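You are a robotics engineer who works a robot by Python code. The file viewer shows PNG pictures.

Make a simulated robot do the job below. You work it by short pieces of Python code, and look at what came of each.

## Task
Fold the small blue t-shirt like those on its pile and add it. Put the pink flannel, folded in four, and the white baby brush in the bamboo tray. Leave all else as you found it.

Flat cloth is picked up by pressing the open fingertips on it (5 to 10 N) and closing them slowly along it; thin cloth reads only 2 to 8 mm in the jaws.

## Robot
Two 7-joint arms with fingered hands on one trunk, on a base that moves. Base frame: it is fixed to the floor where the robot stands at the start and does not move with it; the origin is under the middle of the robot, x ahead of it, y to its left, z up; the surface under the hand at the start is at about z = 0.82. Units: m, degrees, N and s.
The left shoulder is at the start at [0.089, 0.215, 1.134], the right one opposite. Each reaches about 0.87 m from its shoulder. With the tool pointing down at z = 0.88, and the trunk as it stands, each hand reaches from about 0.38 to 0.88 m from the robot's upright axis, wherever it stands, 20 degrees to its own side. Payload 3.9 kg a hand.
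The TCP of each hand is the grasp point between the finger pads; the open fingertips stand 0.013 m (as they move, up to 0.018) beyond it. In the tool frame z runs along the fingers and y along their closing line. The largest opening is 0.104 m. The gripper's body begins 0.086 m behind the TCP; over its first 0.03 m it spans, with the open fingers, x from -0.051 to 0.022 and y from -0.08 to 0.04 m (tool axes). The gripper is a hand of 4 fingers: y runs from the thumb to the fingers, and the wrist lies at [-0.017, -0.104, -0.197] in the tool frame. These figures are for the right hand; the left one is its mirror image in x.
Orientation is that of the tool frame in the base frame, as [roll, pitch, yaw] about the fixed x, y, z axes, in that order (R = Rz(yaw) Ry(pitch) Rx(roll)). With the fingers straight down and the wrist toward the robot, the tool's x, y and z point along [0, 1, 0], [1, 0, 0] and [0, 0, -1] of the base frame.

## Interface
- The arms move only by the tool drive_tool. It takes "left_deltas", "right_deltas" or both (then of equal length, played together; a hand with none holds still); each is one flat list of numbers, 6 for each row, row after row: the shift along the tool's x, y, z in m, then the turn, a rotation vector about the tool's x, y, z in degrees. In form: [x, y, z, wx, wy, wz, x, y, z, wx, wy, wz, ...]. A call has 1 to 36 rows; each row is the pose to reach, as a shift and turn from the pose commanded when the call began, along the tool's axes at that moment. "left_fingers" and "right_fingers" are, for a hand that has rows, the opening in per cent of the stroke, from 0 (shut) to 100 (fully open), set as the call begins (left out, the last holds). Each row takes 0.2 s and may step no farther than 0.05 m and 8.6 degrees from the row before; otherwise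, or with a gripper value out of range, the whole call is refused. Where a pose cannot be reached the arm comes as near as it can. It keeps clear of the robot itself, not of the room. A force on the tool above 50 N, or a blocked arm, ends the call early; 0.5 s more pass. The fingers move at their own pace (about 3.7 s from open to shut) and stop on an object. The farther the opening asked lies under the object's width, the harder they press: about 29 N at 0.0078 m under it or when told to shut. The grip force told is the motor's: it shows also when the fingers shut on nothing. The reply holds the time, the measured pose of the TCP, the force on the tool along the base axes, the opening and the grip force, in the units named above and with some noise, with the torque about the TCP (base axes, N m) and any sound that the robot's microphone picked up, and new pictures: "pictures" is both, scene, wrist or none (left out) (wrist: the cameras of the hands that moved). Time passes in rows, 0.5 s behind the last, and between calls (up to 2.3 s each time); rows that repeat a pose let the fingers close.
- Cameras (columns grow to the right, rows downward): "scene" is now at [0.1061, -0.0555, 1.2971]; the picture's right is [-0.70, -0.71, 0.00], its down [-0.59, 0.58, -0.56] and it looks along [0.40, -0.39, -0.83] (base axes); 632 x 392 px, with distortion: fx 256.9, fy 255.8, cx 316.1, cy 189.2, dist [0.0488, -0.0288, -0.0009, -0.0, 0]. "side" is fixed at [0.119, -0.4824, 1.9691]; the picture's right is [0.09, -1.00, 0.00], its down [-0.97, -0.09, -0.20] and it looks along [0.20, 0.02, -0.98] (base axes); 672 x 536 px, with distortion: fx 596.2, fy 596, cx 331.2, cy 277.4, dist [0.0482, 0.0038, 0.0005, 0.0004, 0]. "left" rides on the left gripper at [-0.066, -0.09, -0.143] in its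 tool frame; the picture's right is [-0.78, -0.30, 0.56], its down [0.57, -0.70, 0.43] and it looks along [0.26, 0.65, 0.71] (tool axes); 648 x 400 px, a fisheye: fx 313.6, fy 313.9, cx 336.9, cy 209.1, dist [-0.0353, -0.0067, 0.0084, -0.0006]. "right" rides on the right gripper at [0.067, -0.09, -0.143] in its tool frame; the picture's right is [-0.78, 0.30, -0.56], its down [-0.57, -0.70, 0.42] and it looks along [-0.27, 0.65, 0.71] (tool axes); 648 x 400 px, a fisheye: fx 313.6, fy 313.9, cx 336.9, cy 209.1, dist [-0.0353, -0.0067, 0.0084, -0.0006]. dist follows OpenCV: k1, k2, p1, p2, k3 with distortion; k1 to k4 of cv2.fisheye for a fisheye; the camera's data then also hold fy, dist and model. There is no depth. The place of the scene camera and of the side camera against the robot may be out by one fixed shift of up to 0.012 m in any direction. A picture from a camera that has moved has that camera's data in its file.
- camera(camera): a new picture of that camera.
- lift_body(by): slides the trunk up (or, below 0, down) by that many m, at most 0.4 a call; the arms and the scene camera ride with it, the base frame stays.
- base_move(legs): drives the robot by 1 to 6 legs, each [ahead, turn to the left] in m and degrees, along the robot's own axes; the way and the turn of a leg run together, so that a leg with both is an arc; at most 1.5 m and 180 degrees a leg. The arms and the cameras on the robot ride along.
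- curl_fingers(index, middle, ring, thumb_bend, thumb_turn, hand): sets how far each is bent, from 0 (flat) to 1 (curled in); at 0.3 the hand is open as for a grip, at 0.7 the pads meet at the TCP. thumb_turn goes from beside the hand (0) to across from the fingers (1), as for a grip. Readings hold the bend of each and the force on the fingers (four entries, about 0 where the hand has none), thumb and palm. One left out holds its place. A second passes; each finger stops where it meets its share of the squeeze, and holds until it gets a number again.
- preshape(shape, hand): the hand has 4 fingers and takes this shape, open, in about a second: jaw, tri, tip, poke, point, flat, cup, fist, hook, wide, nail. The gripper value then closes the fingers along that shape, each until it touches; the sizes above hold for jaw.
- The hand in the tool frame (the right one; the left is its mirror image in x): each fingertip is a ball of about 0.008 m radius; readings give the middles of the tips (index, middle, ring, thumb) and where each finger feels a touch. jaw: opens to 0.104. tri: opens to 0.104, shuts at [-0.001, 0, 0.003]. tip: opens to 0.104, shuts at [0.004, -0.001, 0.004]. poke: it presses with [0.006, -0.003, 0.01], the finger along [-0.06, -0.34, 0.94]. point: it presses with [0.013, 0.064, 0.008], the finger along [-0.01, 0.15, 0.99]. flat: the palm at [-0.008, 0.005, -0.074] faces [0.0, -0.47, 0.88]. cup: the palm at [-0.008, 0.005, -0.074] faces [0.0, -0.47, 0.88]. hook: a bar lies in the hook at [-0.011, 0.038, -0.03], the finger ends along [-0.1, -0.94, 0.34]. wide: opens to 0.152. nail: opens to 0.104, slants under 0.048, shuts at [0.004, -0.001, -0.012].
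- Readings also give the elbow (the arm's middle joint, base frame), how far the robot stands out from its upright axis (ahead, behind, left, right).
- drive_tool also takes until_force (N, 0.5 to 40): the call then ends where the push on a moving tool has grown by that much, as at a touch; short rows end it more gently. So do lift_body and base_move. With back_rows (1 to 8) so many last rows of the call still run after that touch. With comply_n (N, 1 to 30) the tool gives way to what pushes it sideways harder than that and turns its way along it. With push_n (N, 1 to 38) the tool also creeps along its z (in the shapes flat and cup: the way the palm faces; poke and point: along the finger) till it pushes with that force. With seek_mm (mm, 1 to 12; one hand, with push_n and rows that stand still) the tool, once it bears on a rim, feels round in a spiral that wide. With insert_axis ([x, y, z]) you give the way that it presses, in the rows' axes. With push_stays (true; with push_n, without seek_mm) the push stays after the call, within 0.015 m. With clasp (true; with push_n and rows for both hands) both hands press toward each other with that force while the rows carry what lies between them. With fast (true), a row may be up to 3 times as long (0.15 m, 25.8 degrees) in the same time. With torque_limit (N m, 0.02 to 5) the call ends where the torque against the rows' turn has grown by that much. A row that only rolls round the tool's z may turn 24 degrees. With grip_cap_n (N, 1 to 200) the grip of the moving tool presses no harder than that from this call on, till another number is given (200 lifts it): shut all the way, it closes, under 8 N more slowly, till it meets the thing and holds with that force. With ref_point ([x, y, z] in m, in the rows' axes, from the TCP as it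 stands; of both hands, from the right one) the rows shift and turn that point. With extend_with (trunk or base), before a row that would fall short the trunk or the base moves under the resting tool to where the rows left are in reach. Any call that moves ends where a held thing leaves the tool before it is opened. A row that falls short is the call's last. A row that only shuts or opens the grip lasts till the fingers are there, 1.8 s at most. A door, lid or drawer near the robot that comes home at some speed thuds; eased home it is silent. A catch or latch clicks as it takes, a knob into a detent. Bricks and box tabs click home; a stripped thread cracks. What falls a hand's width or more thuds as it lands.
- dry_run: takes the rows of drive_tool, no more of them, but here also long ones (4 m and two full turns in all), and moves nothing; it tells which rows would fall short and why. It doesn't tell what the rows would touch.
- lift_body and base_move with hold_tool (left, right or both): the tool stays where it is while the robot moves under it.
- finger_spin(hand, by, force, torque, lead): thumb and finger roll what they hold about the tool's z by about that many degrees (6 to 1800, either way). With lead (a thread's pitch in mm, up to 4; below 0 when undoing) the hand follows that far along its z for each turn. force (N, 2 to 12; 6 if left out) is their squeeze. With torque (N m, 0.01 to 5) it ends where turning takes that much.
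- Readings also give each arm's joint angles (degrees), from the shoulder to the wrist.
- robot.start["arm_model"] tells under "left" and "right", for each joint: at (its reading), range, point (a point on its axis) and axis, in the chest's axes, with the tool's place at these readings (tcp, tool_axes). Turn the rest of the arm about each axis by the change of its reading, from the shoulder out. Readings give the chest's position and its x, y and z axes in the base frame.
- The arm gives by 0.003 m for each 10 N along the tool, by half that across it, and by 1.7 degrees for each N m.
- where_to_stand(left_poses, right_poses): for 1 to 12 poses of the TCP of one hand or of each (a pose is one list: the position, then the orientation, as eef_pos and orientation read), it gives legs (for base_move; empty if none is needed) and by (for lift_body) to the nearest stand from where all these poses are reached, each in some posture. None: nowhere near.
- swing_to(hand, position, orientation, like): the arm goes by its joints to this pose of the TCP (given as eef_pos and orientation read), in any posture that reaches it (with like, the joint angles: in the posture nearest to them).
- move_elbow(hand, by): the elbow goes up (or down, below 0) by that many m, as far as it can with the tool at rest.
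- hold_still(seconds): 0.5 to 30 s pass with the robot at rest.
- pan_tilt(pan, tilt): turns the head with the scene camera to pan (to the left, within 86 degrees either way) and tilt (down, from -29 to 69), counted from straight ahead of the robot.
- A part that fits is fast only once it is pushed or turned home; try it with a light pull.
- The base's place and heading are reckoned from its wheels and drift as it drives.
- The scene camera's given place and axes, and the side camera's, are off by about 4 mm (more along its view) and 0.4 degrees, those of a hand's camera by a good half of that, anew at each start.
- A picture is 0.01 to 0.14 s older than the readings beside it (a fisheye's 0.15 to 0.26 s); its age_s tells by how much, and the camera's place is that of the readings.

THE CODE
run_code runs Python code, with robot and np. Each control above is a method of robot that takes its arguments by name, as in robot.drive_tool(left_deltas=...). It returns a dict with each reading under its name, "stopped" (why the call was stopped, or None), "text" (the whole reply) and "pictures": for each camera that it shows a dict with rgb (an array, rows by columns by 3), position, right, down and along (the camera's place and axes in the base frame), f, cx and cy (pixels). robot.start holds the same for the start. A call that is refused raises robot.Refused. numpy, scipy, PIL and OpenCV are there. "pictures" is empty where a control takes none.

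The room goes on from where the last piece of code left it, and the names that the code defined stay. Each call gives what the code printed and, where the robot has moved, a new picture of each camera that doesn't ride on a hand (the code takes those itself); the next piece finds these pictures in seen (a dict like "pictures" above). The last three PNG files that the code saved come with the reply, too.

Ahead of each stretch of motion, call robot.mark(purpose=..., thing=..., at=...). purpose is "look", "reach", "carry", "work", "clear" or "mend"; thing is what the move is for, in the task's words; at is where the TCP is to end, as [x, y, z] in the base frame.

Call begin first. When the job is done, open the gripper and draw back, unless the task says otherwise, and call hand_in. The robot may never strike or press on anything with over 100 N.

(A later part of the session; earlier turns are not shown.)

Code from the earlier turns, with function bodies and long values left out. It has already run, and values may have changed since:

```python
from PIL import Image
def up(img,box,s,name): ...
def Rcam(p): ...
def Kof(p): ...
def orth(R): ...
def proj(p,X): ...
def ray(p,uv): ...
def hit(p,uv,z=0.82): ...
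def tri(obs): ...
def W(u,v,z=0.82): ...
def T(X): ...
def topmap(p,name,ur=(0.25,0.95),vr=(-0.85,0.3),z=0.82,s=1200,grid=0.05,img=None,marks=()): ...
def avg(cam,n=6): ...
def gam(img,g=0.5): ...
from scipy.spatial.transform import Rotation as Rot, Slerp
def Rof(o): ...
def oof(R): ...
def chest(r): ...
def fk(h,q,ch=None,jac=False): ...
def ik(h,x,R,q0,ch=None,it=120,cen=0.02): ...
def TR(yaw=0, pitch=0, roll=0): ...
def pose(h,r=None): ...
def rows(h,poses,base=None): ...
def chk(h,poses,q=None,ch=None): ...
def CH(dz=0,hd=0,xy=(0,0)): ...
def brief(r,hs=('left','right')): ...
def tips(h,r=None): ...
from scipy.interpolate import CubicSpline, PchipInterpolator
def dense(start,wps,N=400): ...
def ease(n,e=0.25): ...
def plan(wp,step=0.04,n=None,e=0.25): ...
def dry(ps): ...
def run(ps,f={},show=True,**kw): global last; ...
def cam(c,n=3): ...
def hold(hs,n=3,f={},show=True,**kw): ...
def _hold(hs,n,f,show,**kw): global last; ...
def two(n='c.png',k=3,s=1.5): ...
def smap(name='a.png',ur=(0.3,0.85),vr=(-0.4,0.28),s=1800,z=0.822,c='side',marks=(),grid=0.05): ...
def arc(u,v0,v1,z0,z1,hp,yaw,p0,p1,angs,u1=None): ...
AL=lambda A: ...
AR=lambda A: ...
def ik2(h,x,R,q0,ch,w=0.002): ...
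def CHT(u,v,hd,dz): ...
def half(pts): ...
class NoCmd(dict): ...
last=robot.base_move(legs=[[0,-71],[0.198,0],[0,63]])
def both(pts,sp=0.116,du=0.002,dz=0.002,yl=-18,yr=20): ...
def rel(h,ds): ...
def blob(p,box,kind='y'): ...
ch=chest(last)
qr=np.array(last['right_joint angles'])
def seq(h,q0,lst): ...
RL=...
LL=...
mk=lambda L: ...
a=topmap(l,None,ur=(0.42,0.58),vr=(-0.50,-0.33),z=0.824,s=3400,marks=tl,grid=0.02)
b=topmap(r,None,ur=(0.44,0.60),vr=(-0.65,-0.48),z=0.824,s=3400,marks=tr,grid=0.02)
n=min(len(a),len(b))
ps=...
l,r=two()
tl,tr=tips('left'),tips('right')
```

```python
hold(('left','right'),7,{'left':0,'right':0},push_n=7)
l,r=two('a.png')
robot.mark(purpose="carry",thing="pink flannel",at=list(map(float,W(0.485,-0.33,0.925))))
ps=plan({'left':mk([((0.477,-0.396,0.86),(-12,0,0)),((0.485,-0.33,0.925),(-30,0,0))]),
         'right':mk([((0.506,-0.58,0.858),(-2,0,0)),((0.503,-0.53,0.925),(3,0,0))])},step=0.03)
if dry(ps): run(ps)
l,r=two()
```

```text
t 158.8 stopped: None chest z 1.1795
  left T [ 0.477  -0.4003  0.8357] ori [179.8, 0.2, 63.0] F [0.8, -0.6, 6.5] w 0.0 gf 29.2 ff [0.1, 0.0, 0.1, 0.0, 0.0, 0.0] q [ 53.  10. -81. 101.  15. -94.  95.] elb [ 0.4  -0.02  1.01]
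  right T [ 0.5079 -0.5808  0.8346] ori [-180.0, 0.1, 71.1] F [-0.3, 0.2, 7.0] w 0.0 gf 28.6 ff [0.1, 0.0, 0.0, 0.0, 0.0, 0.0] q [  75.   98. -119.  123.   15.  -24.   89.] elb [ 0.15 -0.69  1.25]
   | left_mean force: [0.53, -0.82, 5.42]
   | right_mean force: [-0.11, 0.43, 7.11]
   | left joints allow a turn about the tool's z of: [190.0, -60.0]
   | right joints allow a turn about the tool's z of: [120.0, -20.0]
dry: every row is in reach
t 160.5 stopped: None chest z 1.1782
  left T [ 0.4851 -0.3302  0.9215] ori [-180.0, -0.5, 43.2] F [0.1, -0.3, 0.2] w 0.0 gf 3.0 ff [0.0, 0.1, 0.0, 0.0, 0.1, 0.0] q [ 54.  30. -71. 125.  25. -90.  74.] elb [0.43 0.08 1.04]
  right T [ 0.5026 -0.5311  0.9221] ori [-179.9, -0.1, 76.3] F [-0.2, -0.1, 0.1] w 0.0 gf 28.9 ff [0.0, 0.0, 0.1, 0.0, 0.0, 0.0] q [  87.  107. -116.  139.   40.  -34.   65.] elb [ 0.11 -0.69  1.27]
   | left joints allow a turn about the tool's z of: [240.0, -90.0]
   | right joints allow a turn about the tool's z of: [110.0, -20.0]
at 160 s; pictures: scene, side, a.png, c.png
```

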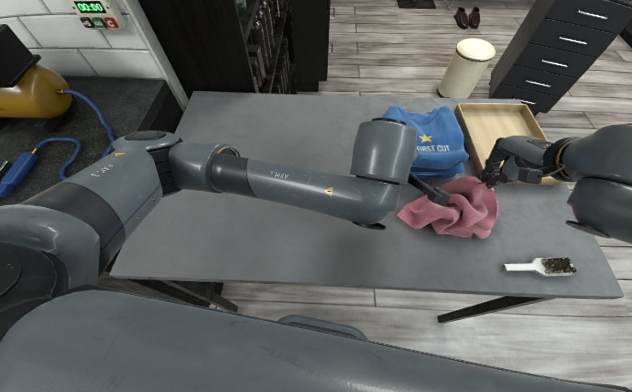

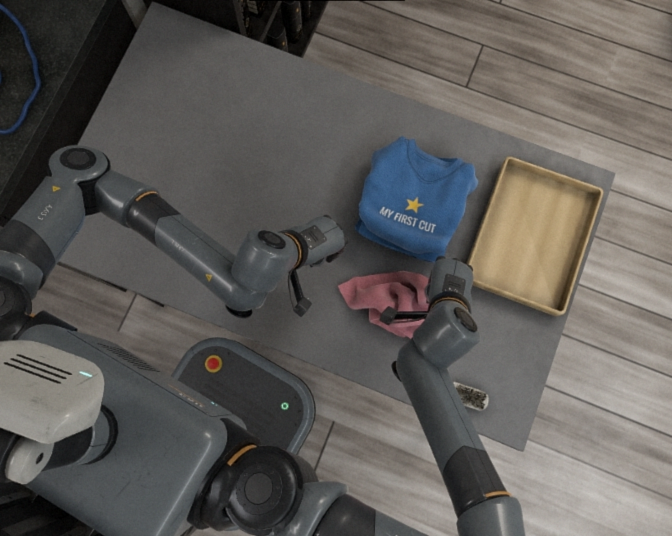

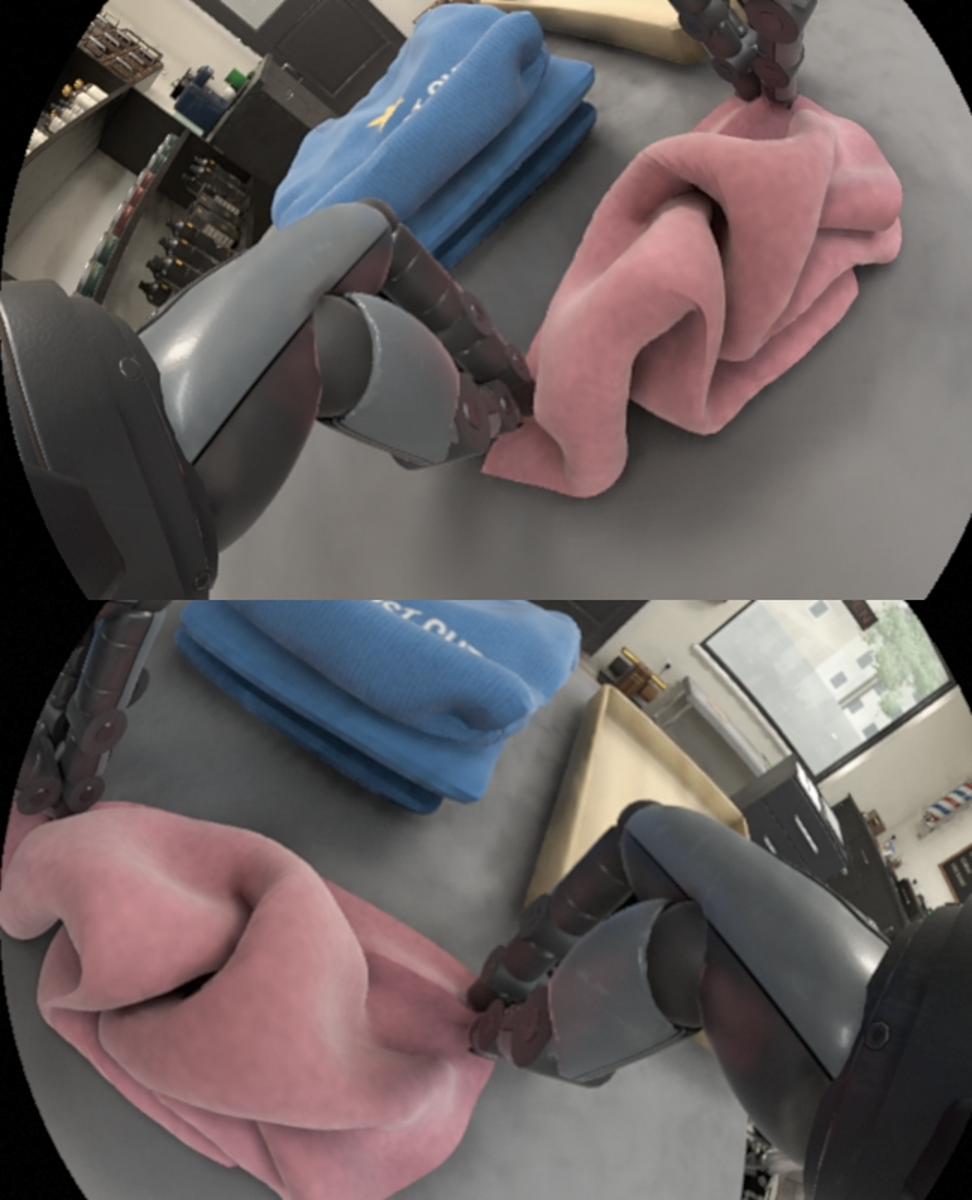

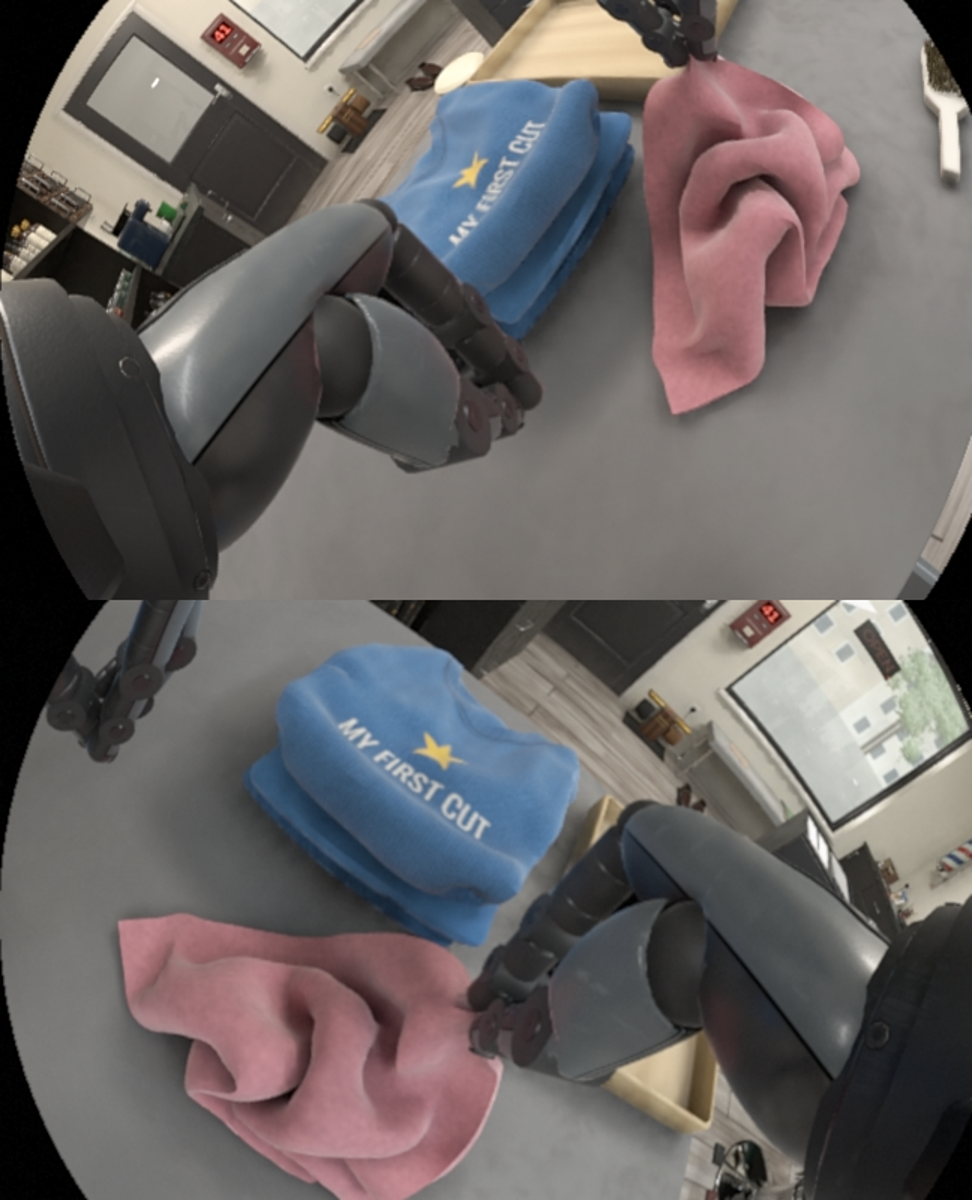

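```python
ps_=avg('side',6);pc_=avg('scene',6)
kw=dict(ur=(0.40,0.56),vr=(-0.50,-0.33),z=0.824,s=3000,grid=0.02)
ims=[topmap(p,None,img=gam(p['rgb'],0.85),**kw) for p in (l,r,ps_,pc_)]
Image.fromarray(np.vstack([np.hstack(ims[:2]),np.hstack(ims[2:])])).save('a.png')
up(gam(l['rgb'],0.85),(380,20,620,300),4,'b.png')
print(last['text'])
```

```text
time: 160.5
left_eef_pos: [0.3697, -0.4557, 0.9215]
left_orientation: [-180.0, -0.5, 43.2]
left_wrist_force: [0.1, -0.3, 0.2]
left_moment: [0.05, 0.03, -0.01]
left_grip_width: 0.0
left_grasp_force: 3.0
left_shape: jaw
left_bend: [0.71, 0.7, 0.71, 0.72, 1.0]
left_finger forces: [0.0, 0.1, 0.0, 0.0, 0.1, 0.0]
left_fingertips: [[-0.0065, 0.0026, 0.0045], [0.0109, 0.0051, 0.0052], [0.0305, 0.0038, -0.0002], [0.0026, -0.003, 0.0021]]
left_joint angles: [53.8, 30.1, -71.2, 125.1, 25.0, -89.9, 73.7]
left_elbow: [0.4299, -0.05, 1.042]
right_eef_pos: [0.3288, -0.6531, 0.9221]
right_orientation: [-179.9, -0.1, 76.3]
right_wrist_force: [-0.2, -0.1, 0.1]
right_moment: [0.0, -0.03, -0.02]
right_grip_width: 0.0
right_grasp_force: 28.9
right_shape: jaw
right_bend: [0.7, 0.71, 0.72, 0.7, 1.0]
right_finger forces: [0.0, 0.0, 0.1, 0.0, 0.0, 0.0]
right_fingertips: [[0.0075, 0.003, 0.0036], [-0.0107, 0.0048, 0.0044], [-0.0294, 0.0004, 0.0006], [-0.0018, -0.01, 0.0041]]
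right_joint angles: [87.1, 107.0, -115.7, 138.7, 40.1, -33.8, 65.4]
right_elbow: [-0.0899, -0.694, 1.269]
left joints allow a turn about the tool's z of: [240.0, -90.0]
right joints allow a turn about the tool's z of: [110.0, -20.0]
trunk travel left (down, up): [-0.632, 0.308]
robot x, y, heading: [0.0088, -0.1916, -24.7]
stands out: [0.53, 0.24, 0.36, 0.58]
chest position: [0.0088, -0.1923, 1.1782]
chest axes: [[0.9101, -0.4144, -0.0002], [0.4144, 0.9101, 0.0003], [0.0001, -0.0004, 1.0]]
head pan, tilt: [10.0, 57.9]
at 160 s; pictures: a.png, b.png
```

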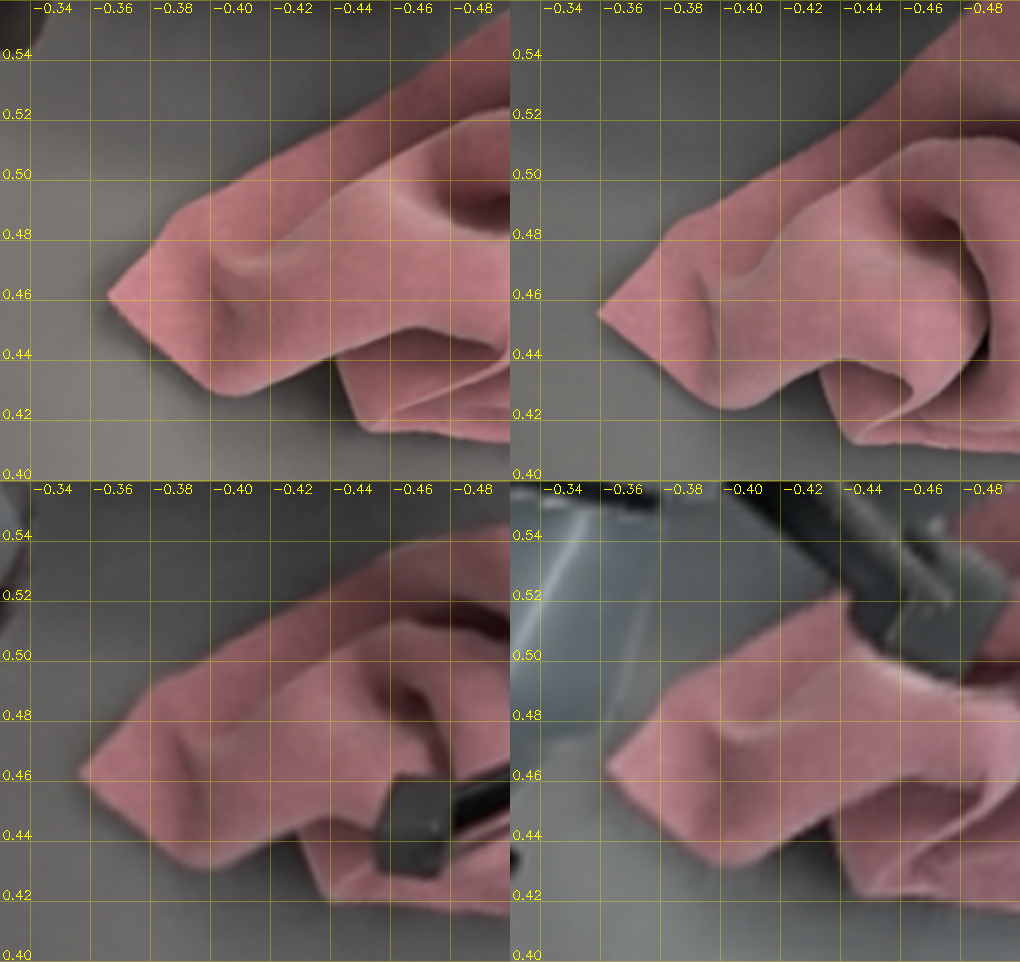

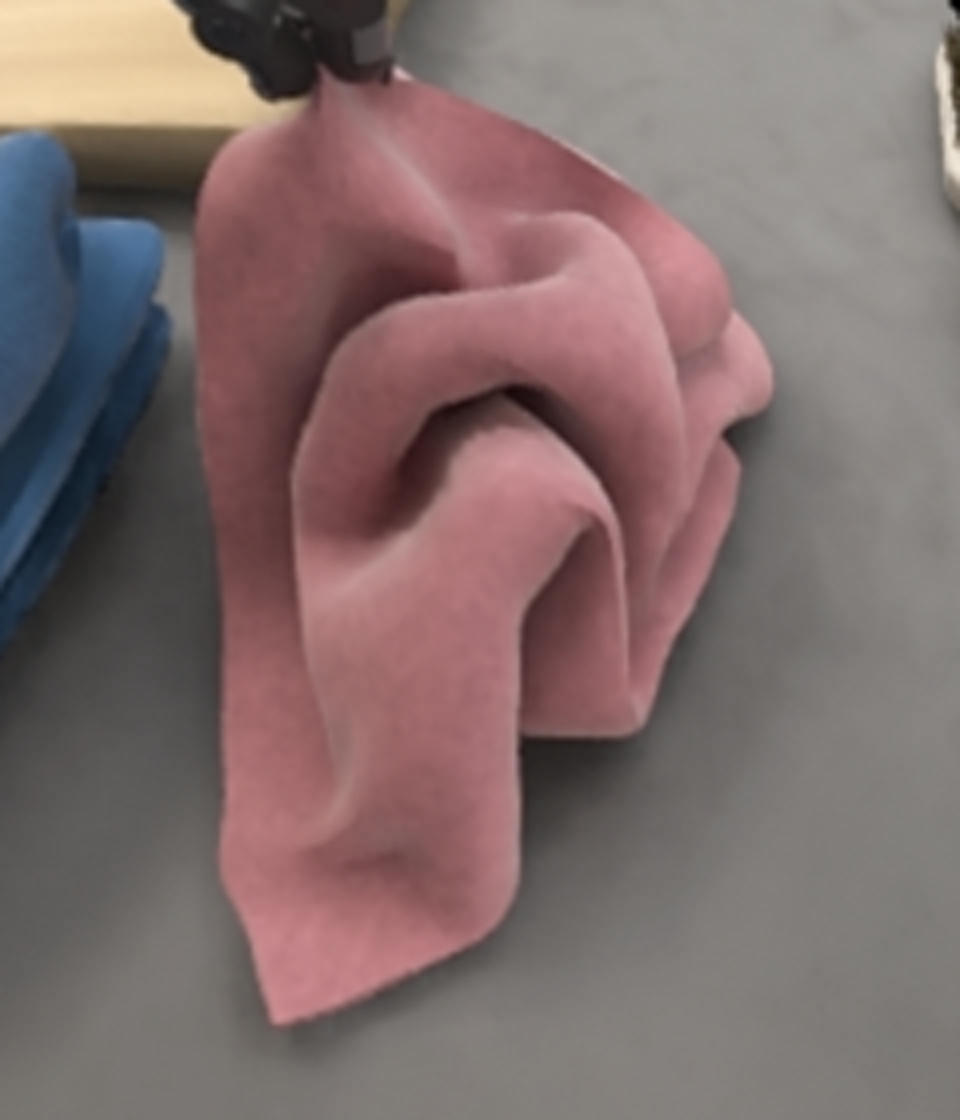

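```python
robot.mark(purpose="mend",thing="pink flannel: pinch its left corner again",at=list(map(float,W(0.478,-0.40,0.836))))
ps=plan({'left':mk([((0.48,-0.38,0.895),(-42,1,0)),((0.478,-0.40,0.858),(-47,2,0))])},step=0.02)
print(len(ps['left']))
if dry(ps): run(ps,{'left':33})
l,r=two()
tl=tips('left');print(np.round(tl,3))
kw=dict(ur=(0.40,0.56),vr=(-0.50,-0.33),z=0.824,s=3000,grid=0.02,marks=tl)
Image.fromarray(np.hstack([topmap(p,None,img=gam(p['rgb'],0.85),**kw) for p in (l,r)])).save('a.png')
```

```text
7
dry: every row is in reach
t 162.3 stopped: None chest z 1.1795
  left T [ 0.478  -0.4006  0.8573] ori [178.1, 0.4, 26.4] F [0.1, 0.0, 0.6] w 0.0322 gf 0.1 ff [0.0, 0.0, 0.0, 0.0, 0.1, 0.0] q [ 54.  23. -79. 111.  22. -70.  63.] elb [0.42 0.04 1.03]
   | left joints allow a turn about the tool's z of: [180.0, -70.0]
[[ 0.488 -0.425  0.854]
 [ 0.502 -0.411  0.854]
 [ 0.519 -0.397  0.858]
 [ 0.46  -0.382  0.853]]
at 162 s; pictures: scene, side, c.png, a.png
```

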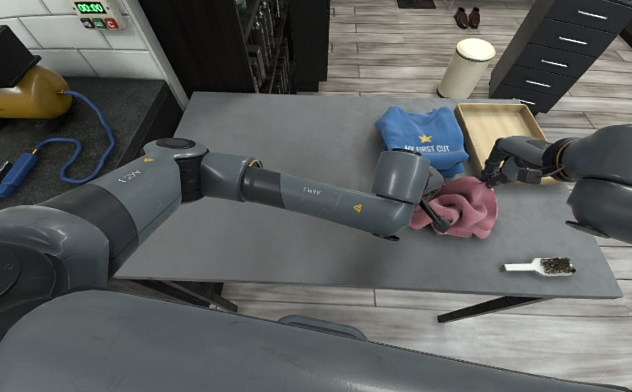

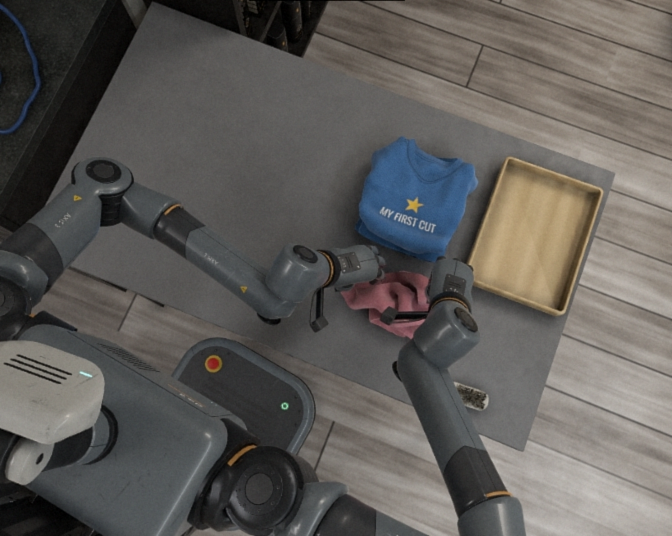

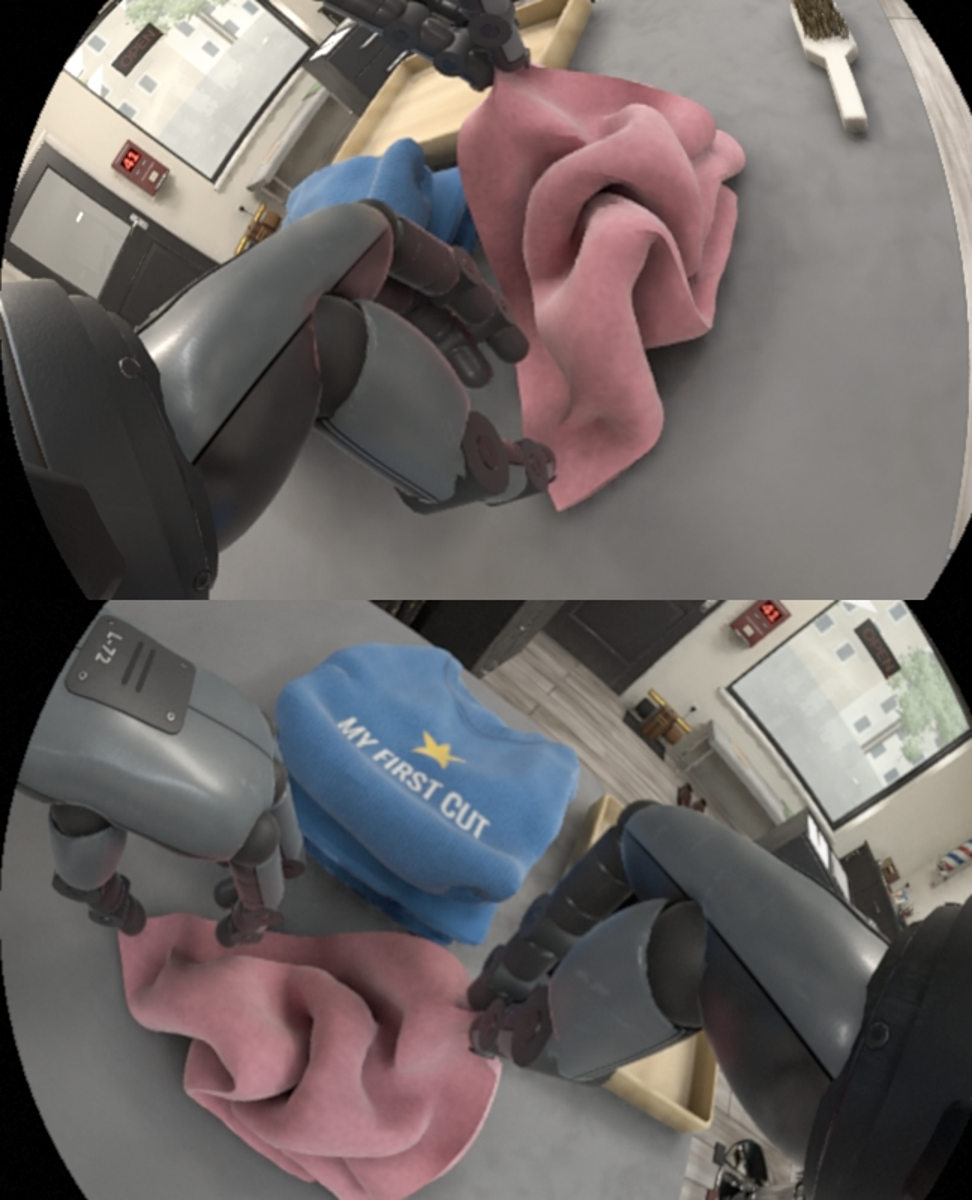

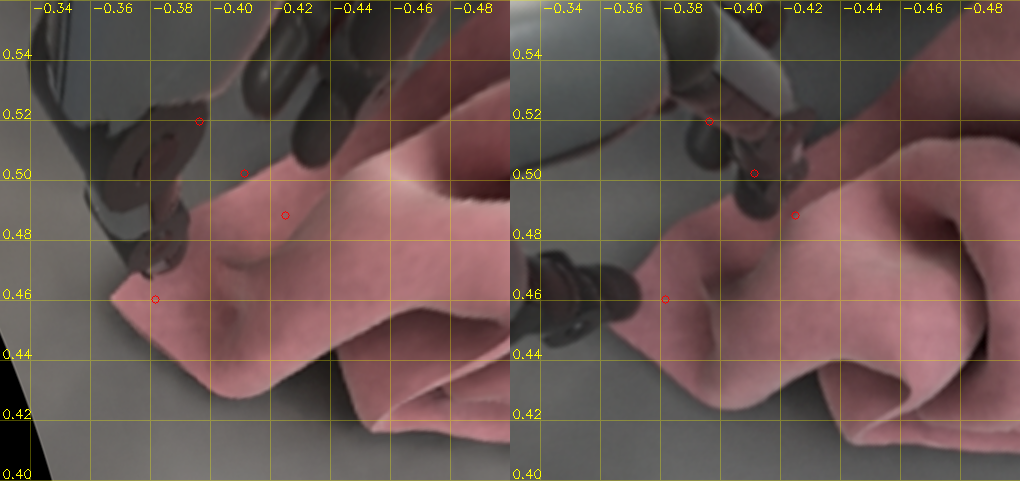

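```python
ps=plan({'left':mk([((0.477,-0.3995,0.8355),(-47,2,0))])},step=0.009)
run(ps,until_force=5)
hold(('left',),5,push_n=8)
l,r=two('a.png')
print(np.round(tips('left'),4))
hold(('left',),7,{'left':0},push_n=8)
print(np.round(tips('left'),4),last['left_fingertips'])
l,r=two()
```

```text
t 163.7 stopped: None chest z 1.1796
  left T [ 0.4771 -0.3993  0.8372] ori [178.1, -0.2, 26.3] F [0.4, -0.7, 4.5] w 0.0322 gf 0.1 ff [0.0, 0.2, 0.0, 0.1, 0.0, 0.0] q [ 53.  23. -81. 109.  20. -68.  64.] elb [0.42 0.04 1.02]
   | left joints allow a turn about the tool's z of: [170.0, -70.0]
t 165.2 stopped: None chest z 1.1795
  left T [ 0.4777 -0.4003  0.8355] ori [177.8, 0.0, 26.3] F [0.7, -1.0, 7.3] w 0.0255 gf 1.7 ff [0.0, 0.0, 0.1, 0.0, 0.0, 0.0] q [ 53.  23. -81. 109.  19. -68.  64.] elb [0.42 0.04 1.02]
   | left_mean force: [0.26, -0.11, 5.75]
   | right_mean force: [-0.16, -0.21, 0.04]
   | left joints allow a turn about the tool's z of: [160.0, -70.0]
[[ 0.484  -0.4196  0.8333]
 [ 0.4994 -0.4075  0.8326]
 [ 0.5109 -0.3911  0.8359]
 [ 0.4664 -0.3893  0.8343]]
t 167.4 stopped: None chest z 1.1796
  left T [ 0.4777 -0.4003  0.8358] ori [177.5, 0.1, 26.3] F [0.9, -0.7, 8.6] w 0.0057 gf 28.5 ff [0.0, 0.0, 0.1, 0.0, 0.1, 0.0] q [ 52.  23. -81. 109.  19. -68.  64.] elb [0.42 0.04 1.02]
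   | left_mean force: [0.69, -0.35, 8.12]
   | right_mean force: [-0.19, -0.23, 0.04]
   | left joints allow a turn about the tool's z of: [160.0, -70.0]
[[ 0.4791 -0.4143  0.8332]
 [ 0.4936 -0.4005  0.8321]
 [ 0.5039 -0.3839  0.8365]
 [ 0.4733 -0.3978  0.8354]] [[-0.0085, 0.011, 0.0031], [0.0115, 0.0108, 0.0042], [0.0304, 0.0059, -0.0005], [-0.0015, -0.0048, 0.0002]]
at 167 s; pictures: scene, side, a.png, c.png
```

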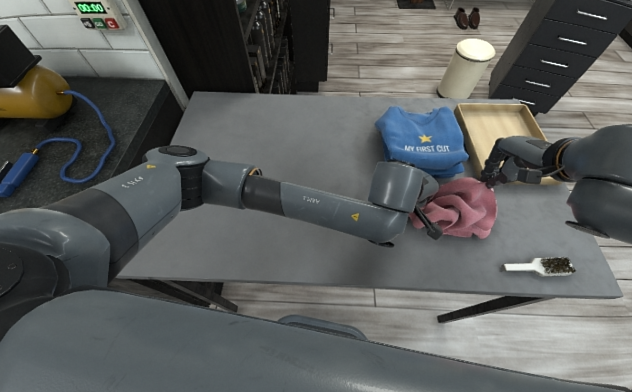

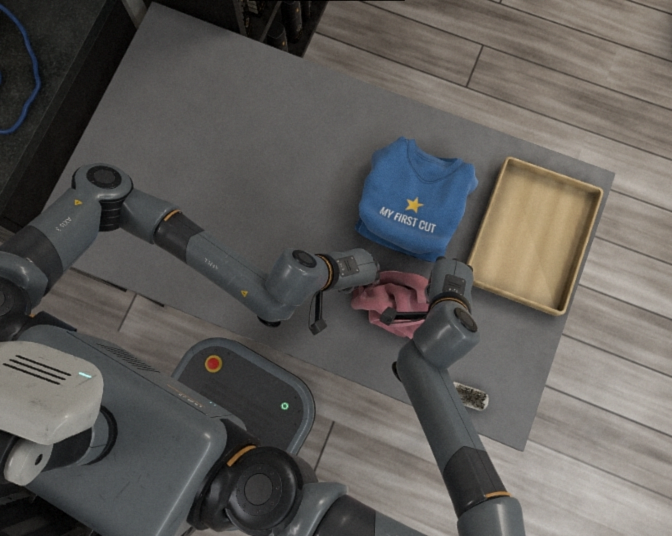

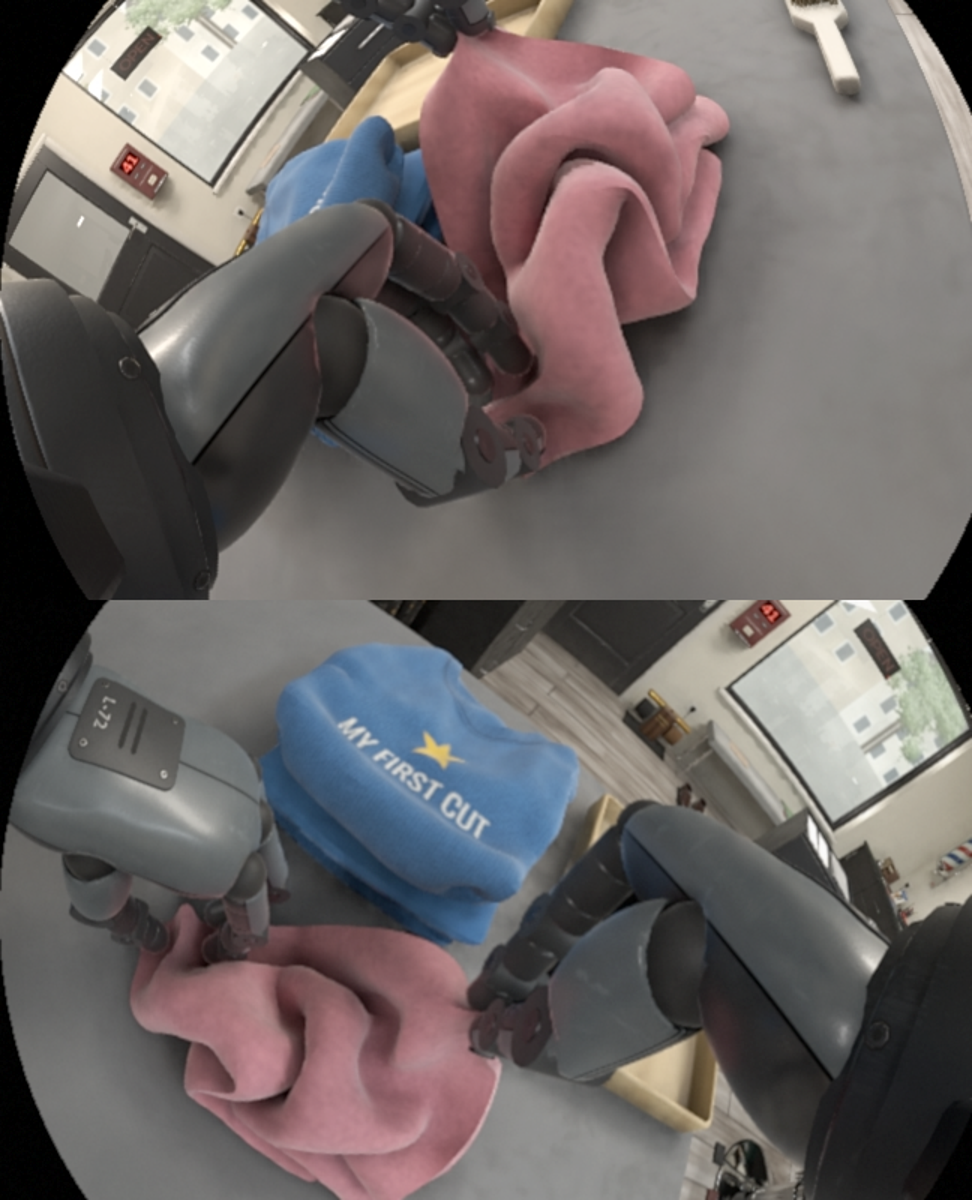

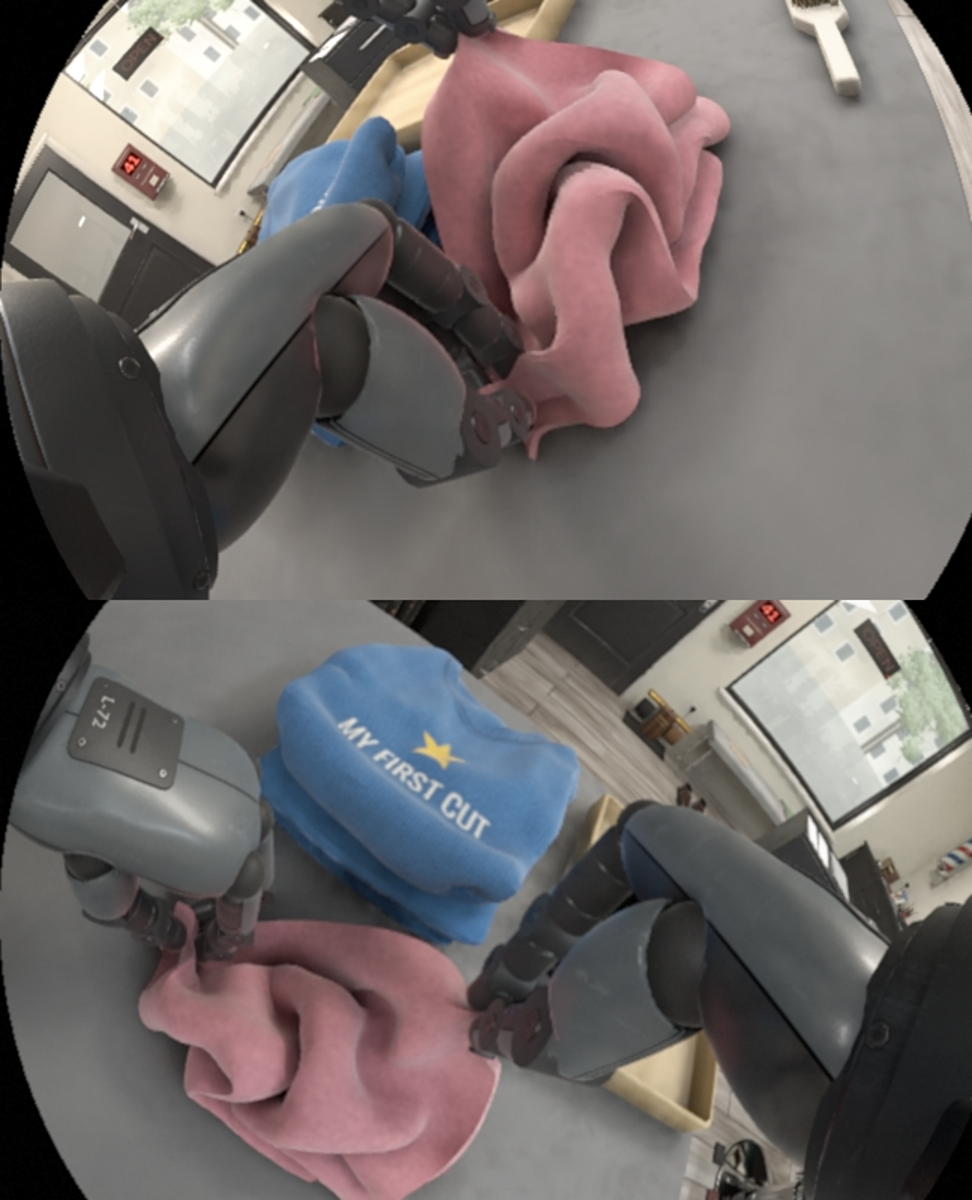

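```python
robot.mark(purpose="carry",thing="pink flannel",at=list(map(float,W(0.62,-0.085,1.075))))
LL=[((0.483,-0.385,0.87),(-50,2,0)),((0.497,-0.335,0.93),(-58,0,0)),((0.51,-0.235,0.985),(-68,0,0)),((0.55,-0.125,1.04),(-74,0,0)),((0.62,-0.085,1.075),(-76,0,0))]
RL=[((0.503,-0.529,0.926),(3,0,0)),((0.503,-0.505,0.945),(4,0,0)),((0.51,-0.415,0.985),(6,0,0)),((0.55,-0.305,1.04),(8,5,0)),((0.62,-0.265,1.075),(8,12,0))]
def sync(LL,RL,step=0.04,e=0.25):
    # both hands pass their i-th waypoints at the same time
    A={'left':[pose('left')]+mk(LL),'right':[pose('right')]+mk(RL)}
    d=[max(max(np.linalg.norm(A[h][i+1][0]-A[h][i][0]),Rot.from_matrix(A[h][i][1].T@A[h][i+1][1]).magnitude()*0.33) for h in A) for i in range(len(LL))]
    t=np.r_[0,np.cumsum(d)];L=t[-1]*1.05;t/=t[-1];n=1
    while np.diff(np.r_[0,ease(n,e)]).max()*L>step: n+=1
    s=np.clip(ease(n,e),0,1)
    return {h:list(zip(PchipInterpolator(t,np.array([a[0] for a in A[h]]))(s),Slerp(t,Rot.from_matrix([a[1] for a in A[h]]))(s).as_matrix())) for h in A}
ps=sync(LL,RL,0.035)
print(len(ps['left']),[round(float(np.linalg.norm(a[0]-b[0])),3) for a,b in zip(ps['left'],ps['right'])])
if dry(ps): run(ps)
l,r=two()
Image.fromarray(cam('scene')['rgb']).resize((1264,784),Image.BICUBIC).save('b.png')
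```

```text
17 [0.156, 0.155, 0.157, 0.162, 0.169, 0.176, 0.179, 0.179, 0.18, 0.181, 0.181, 0.18, 0.18, 0.18, 0.18, 0.18, 0.18]
dry: every row is in reach
t 173.1 stopped: None chest z 1.1796
  left T [ 0.6198 -0.0864  1.0727] ori [-179.4, 0.2, -2.7] F [0.4, -0.2, -0.4] w 0.0053 gf 28.8 ff [0.1, 0.0, 0.0, 0.1, 0.0, 0.1] q [ 57.  77. -38. 115. 108. -69. -18.] elb [0.36 0.25 1.2 ]
  right T [ 0.6199 -0.2642  1.0737] ori [168.0, 0.2, 81.5] F [-0.1, 0.4, 0.6] w 0.0 gf 29.2 ff [0.0, 0.1, 0.1, 0.1, 0.1, 0.1] q [ 55.  41. -46. 124.  33. -89.  59.] elb [ 0.34 -0.58  1.08]
   | left joints allow a turn about the tool's z of: [160.0, -210.0]
   | right joints allow a turn about the tool's z of: [100.0, -230.0]
at 176 s; pictures: scene, side, c.png, b.png
```

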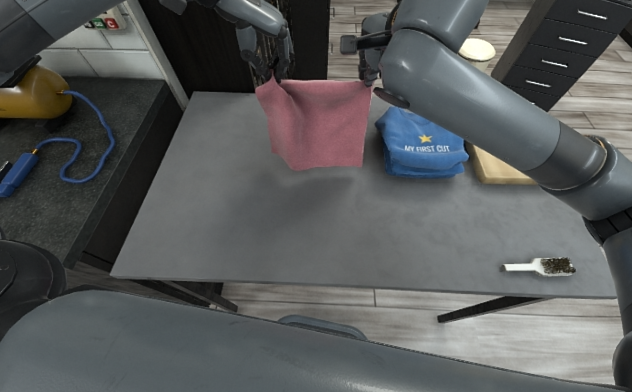

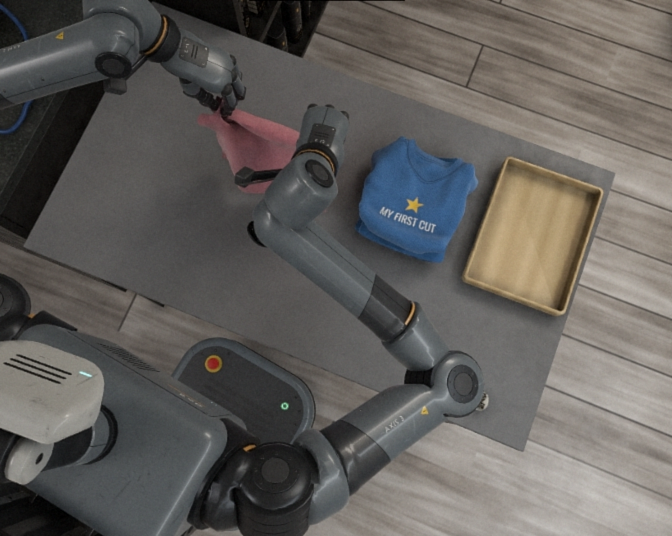

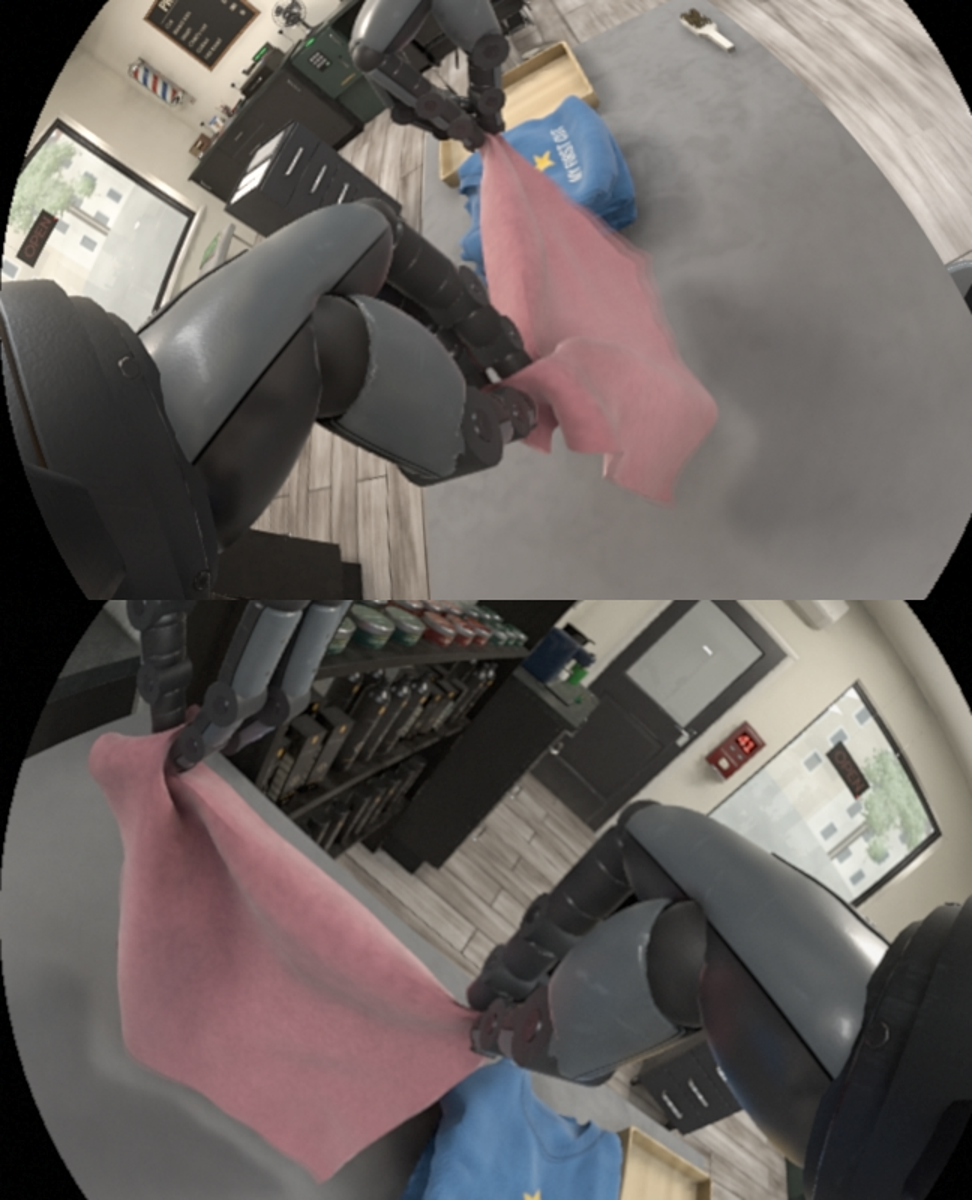

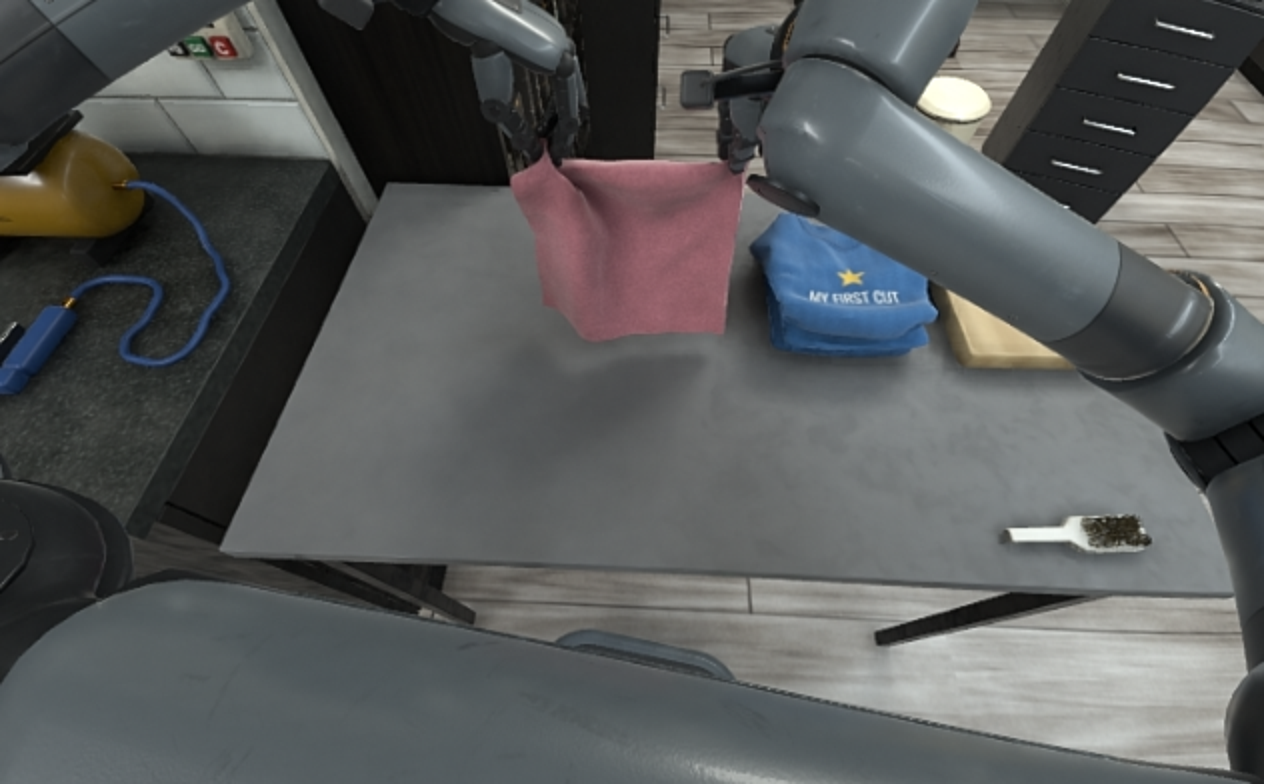

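```python
l,r=two(k=4);pc_=avg('scene',6);ps_=avg('side',6)
up(gam(pc_['rgb'],0.8),(240,55,400,185),7,'b.png')
up(gam(ps_['rgb'],0.7),(180,70,340,210),7,'a.png')
```

```text
at 176 s; pictures: c.png, b.png, a.png
```

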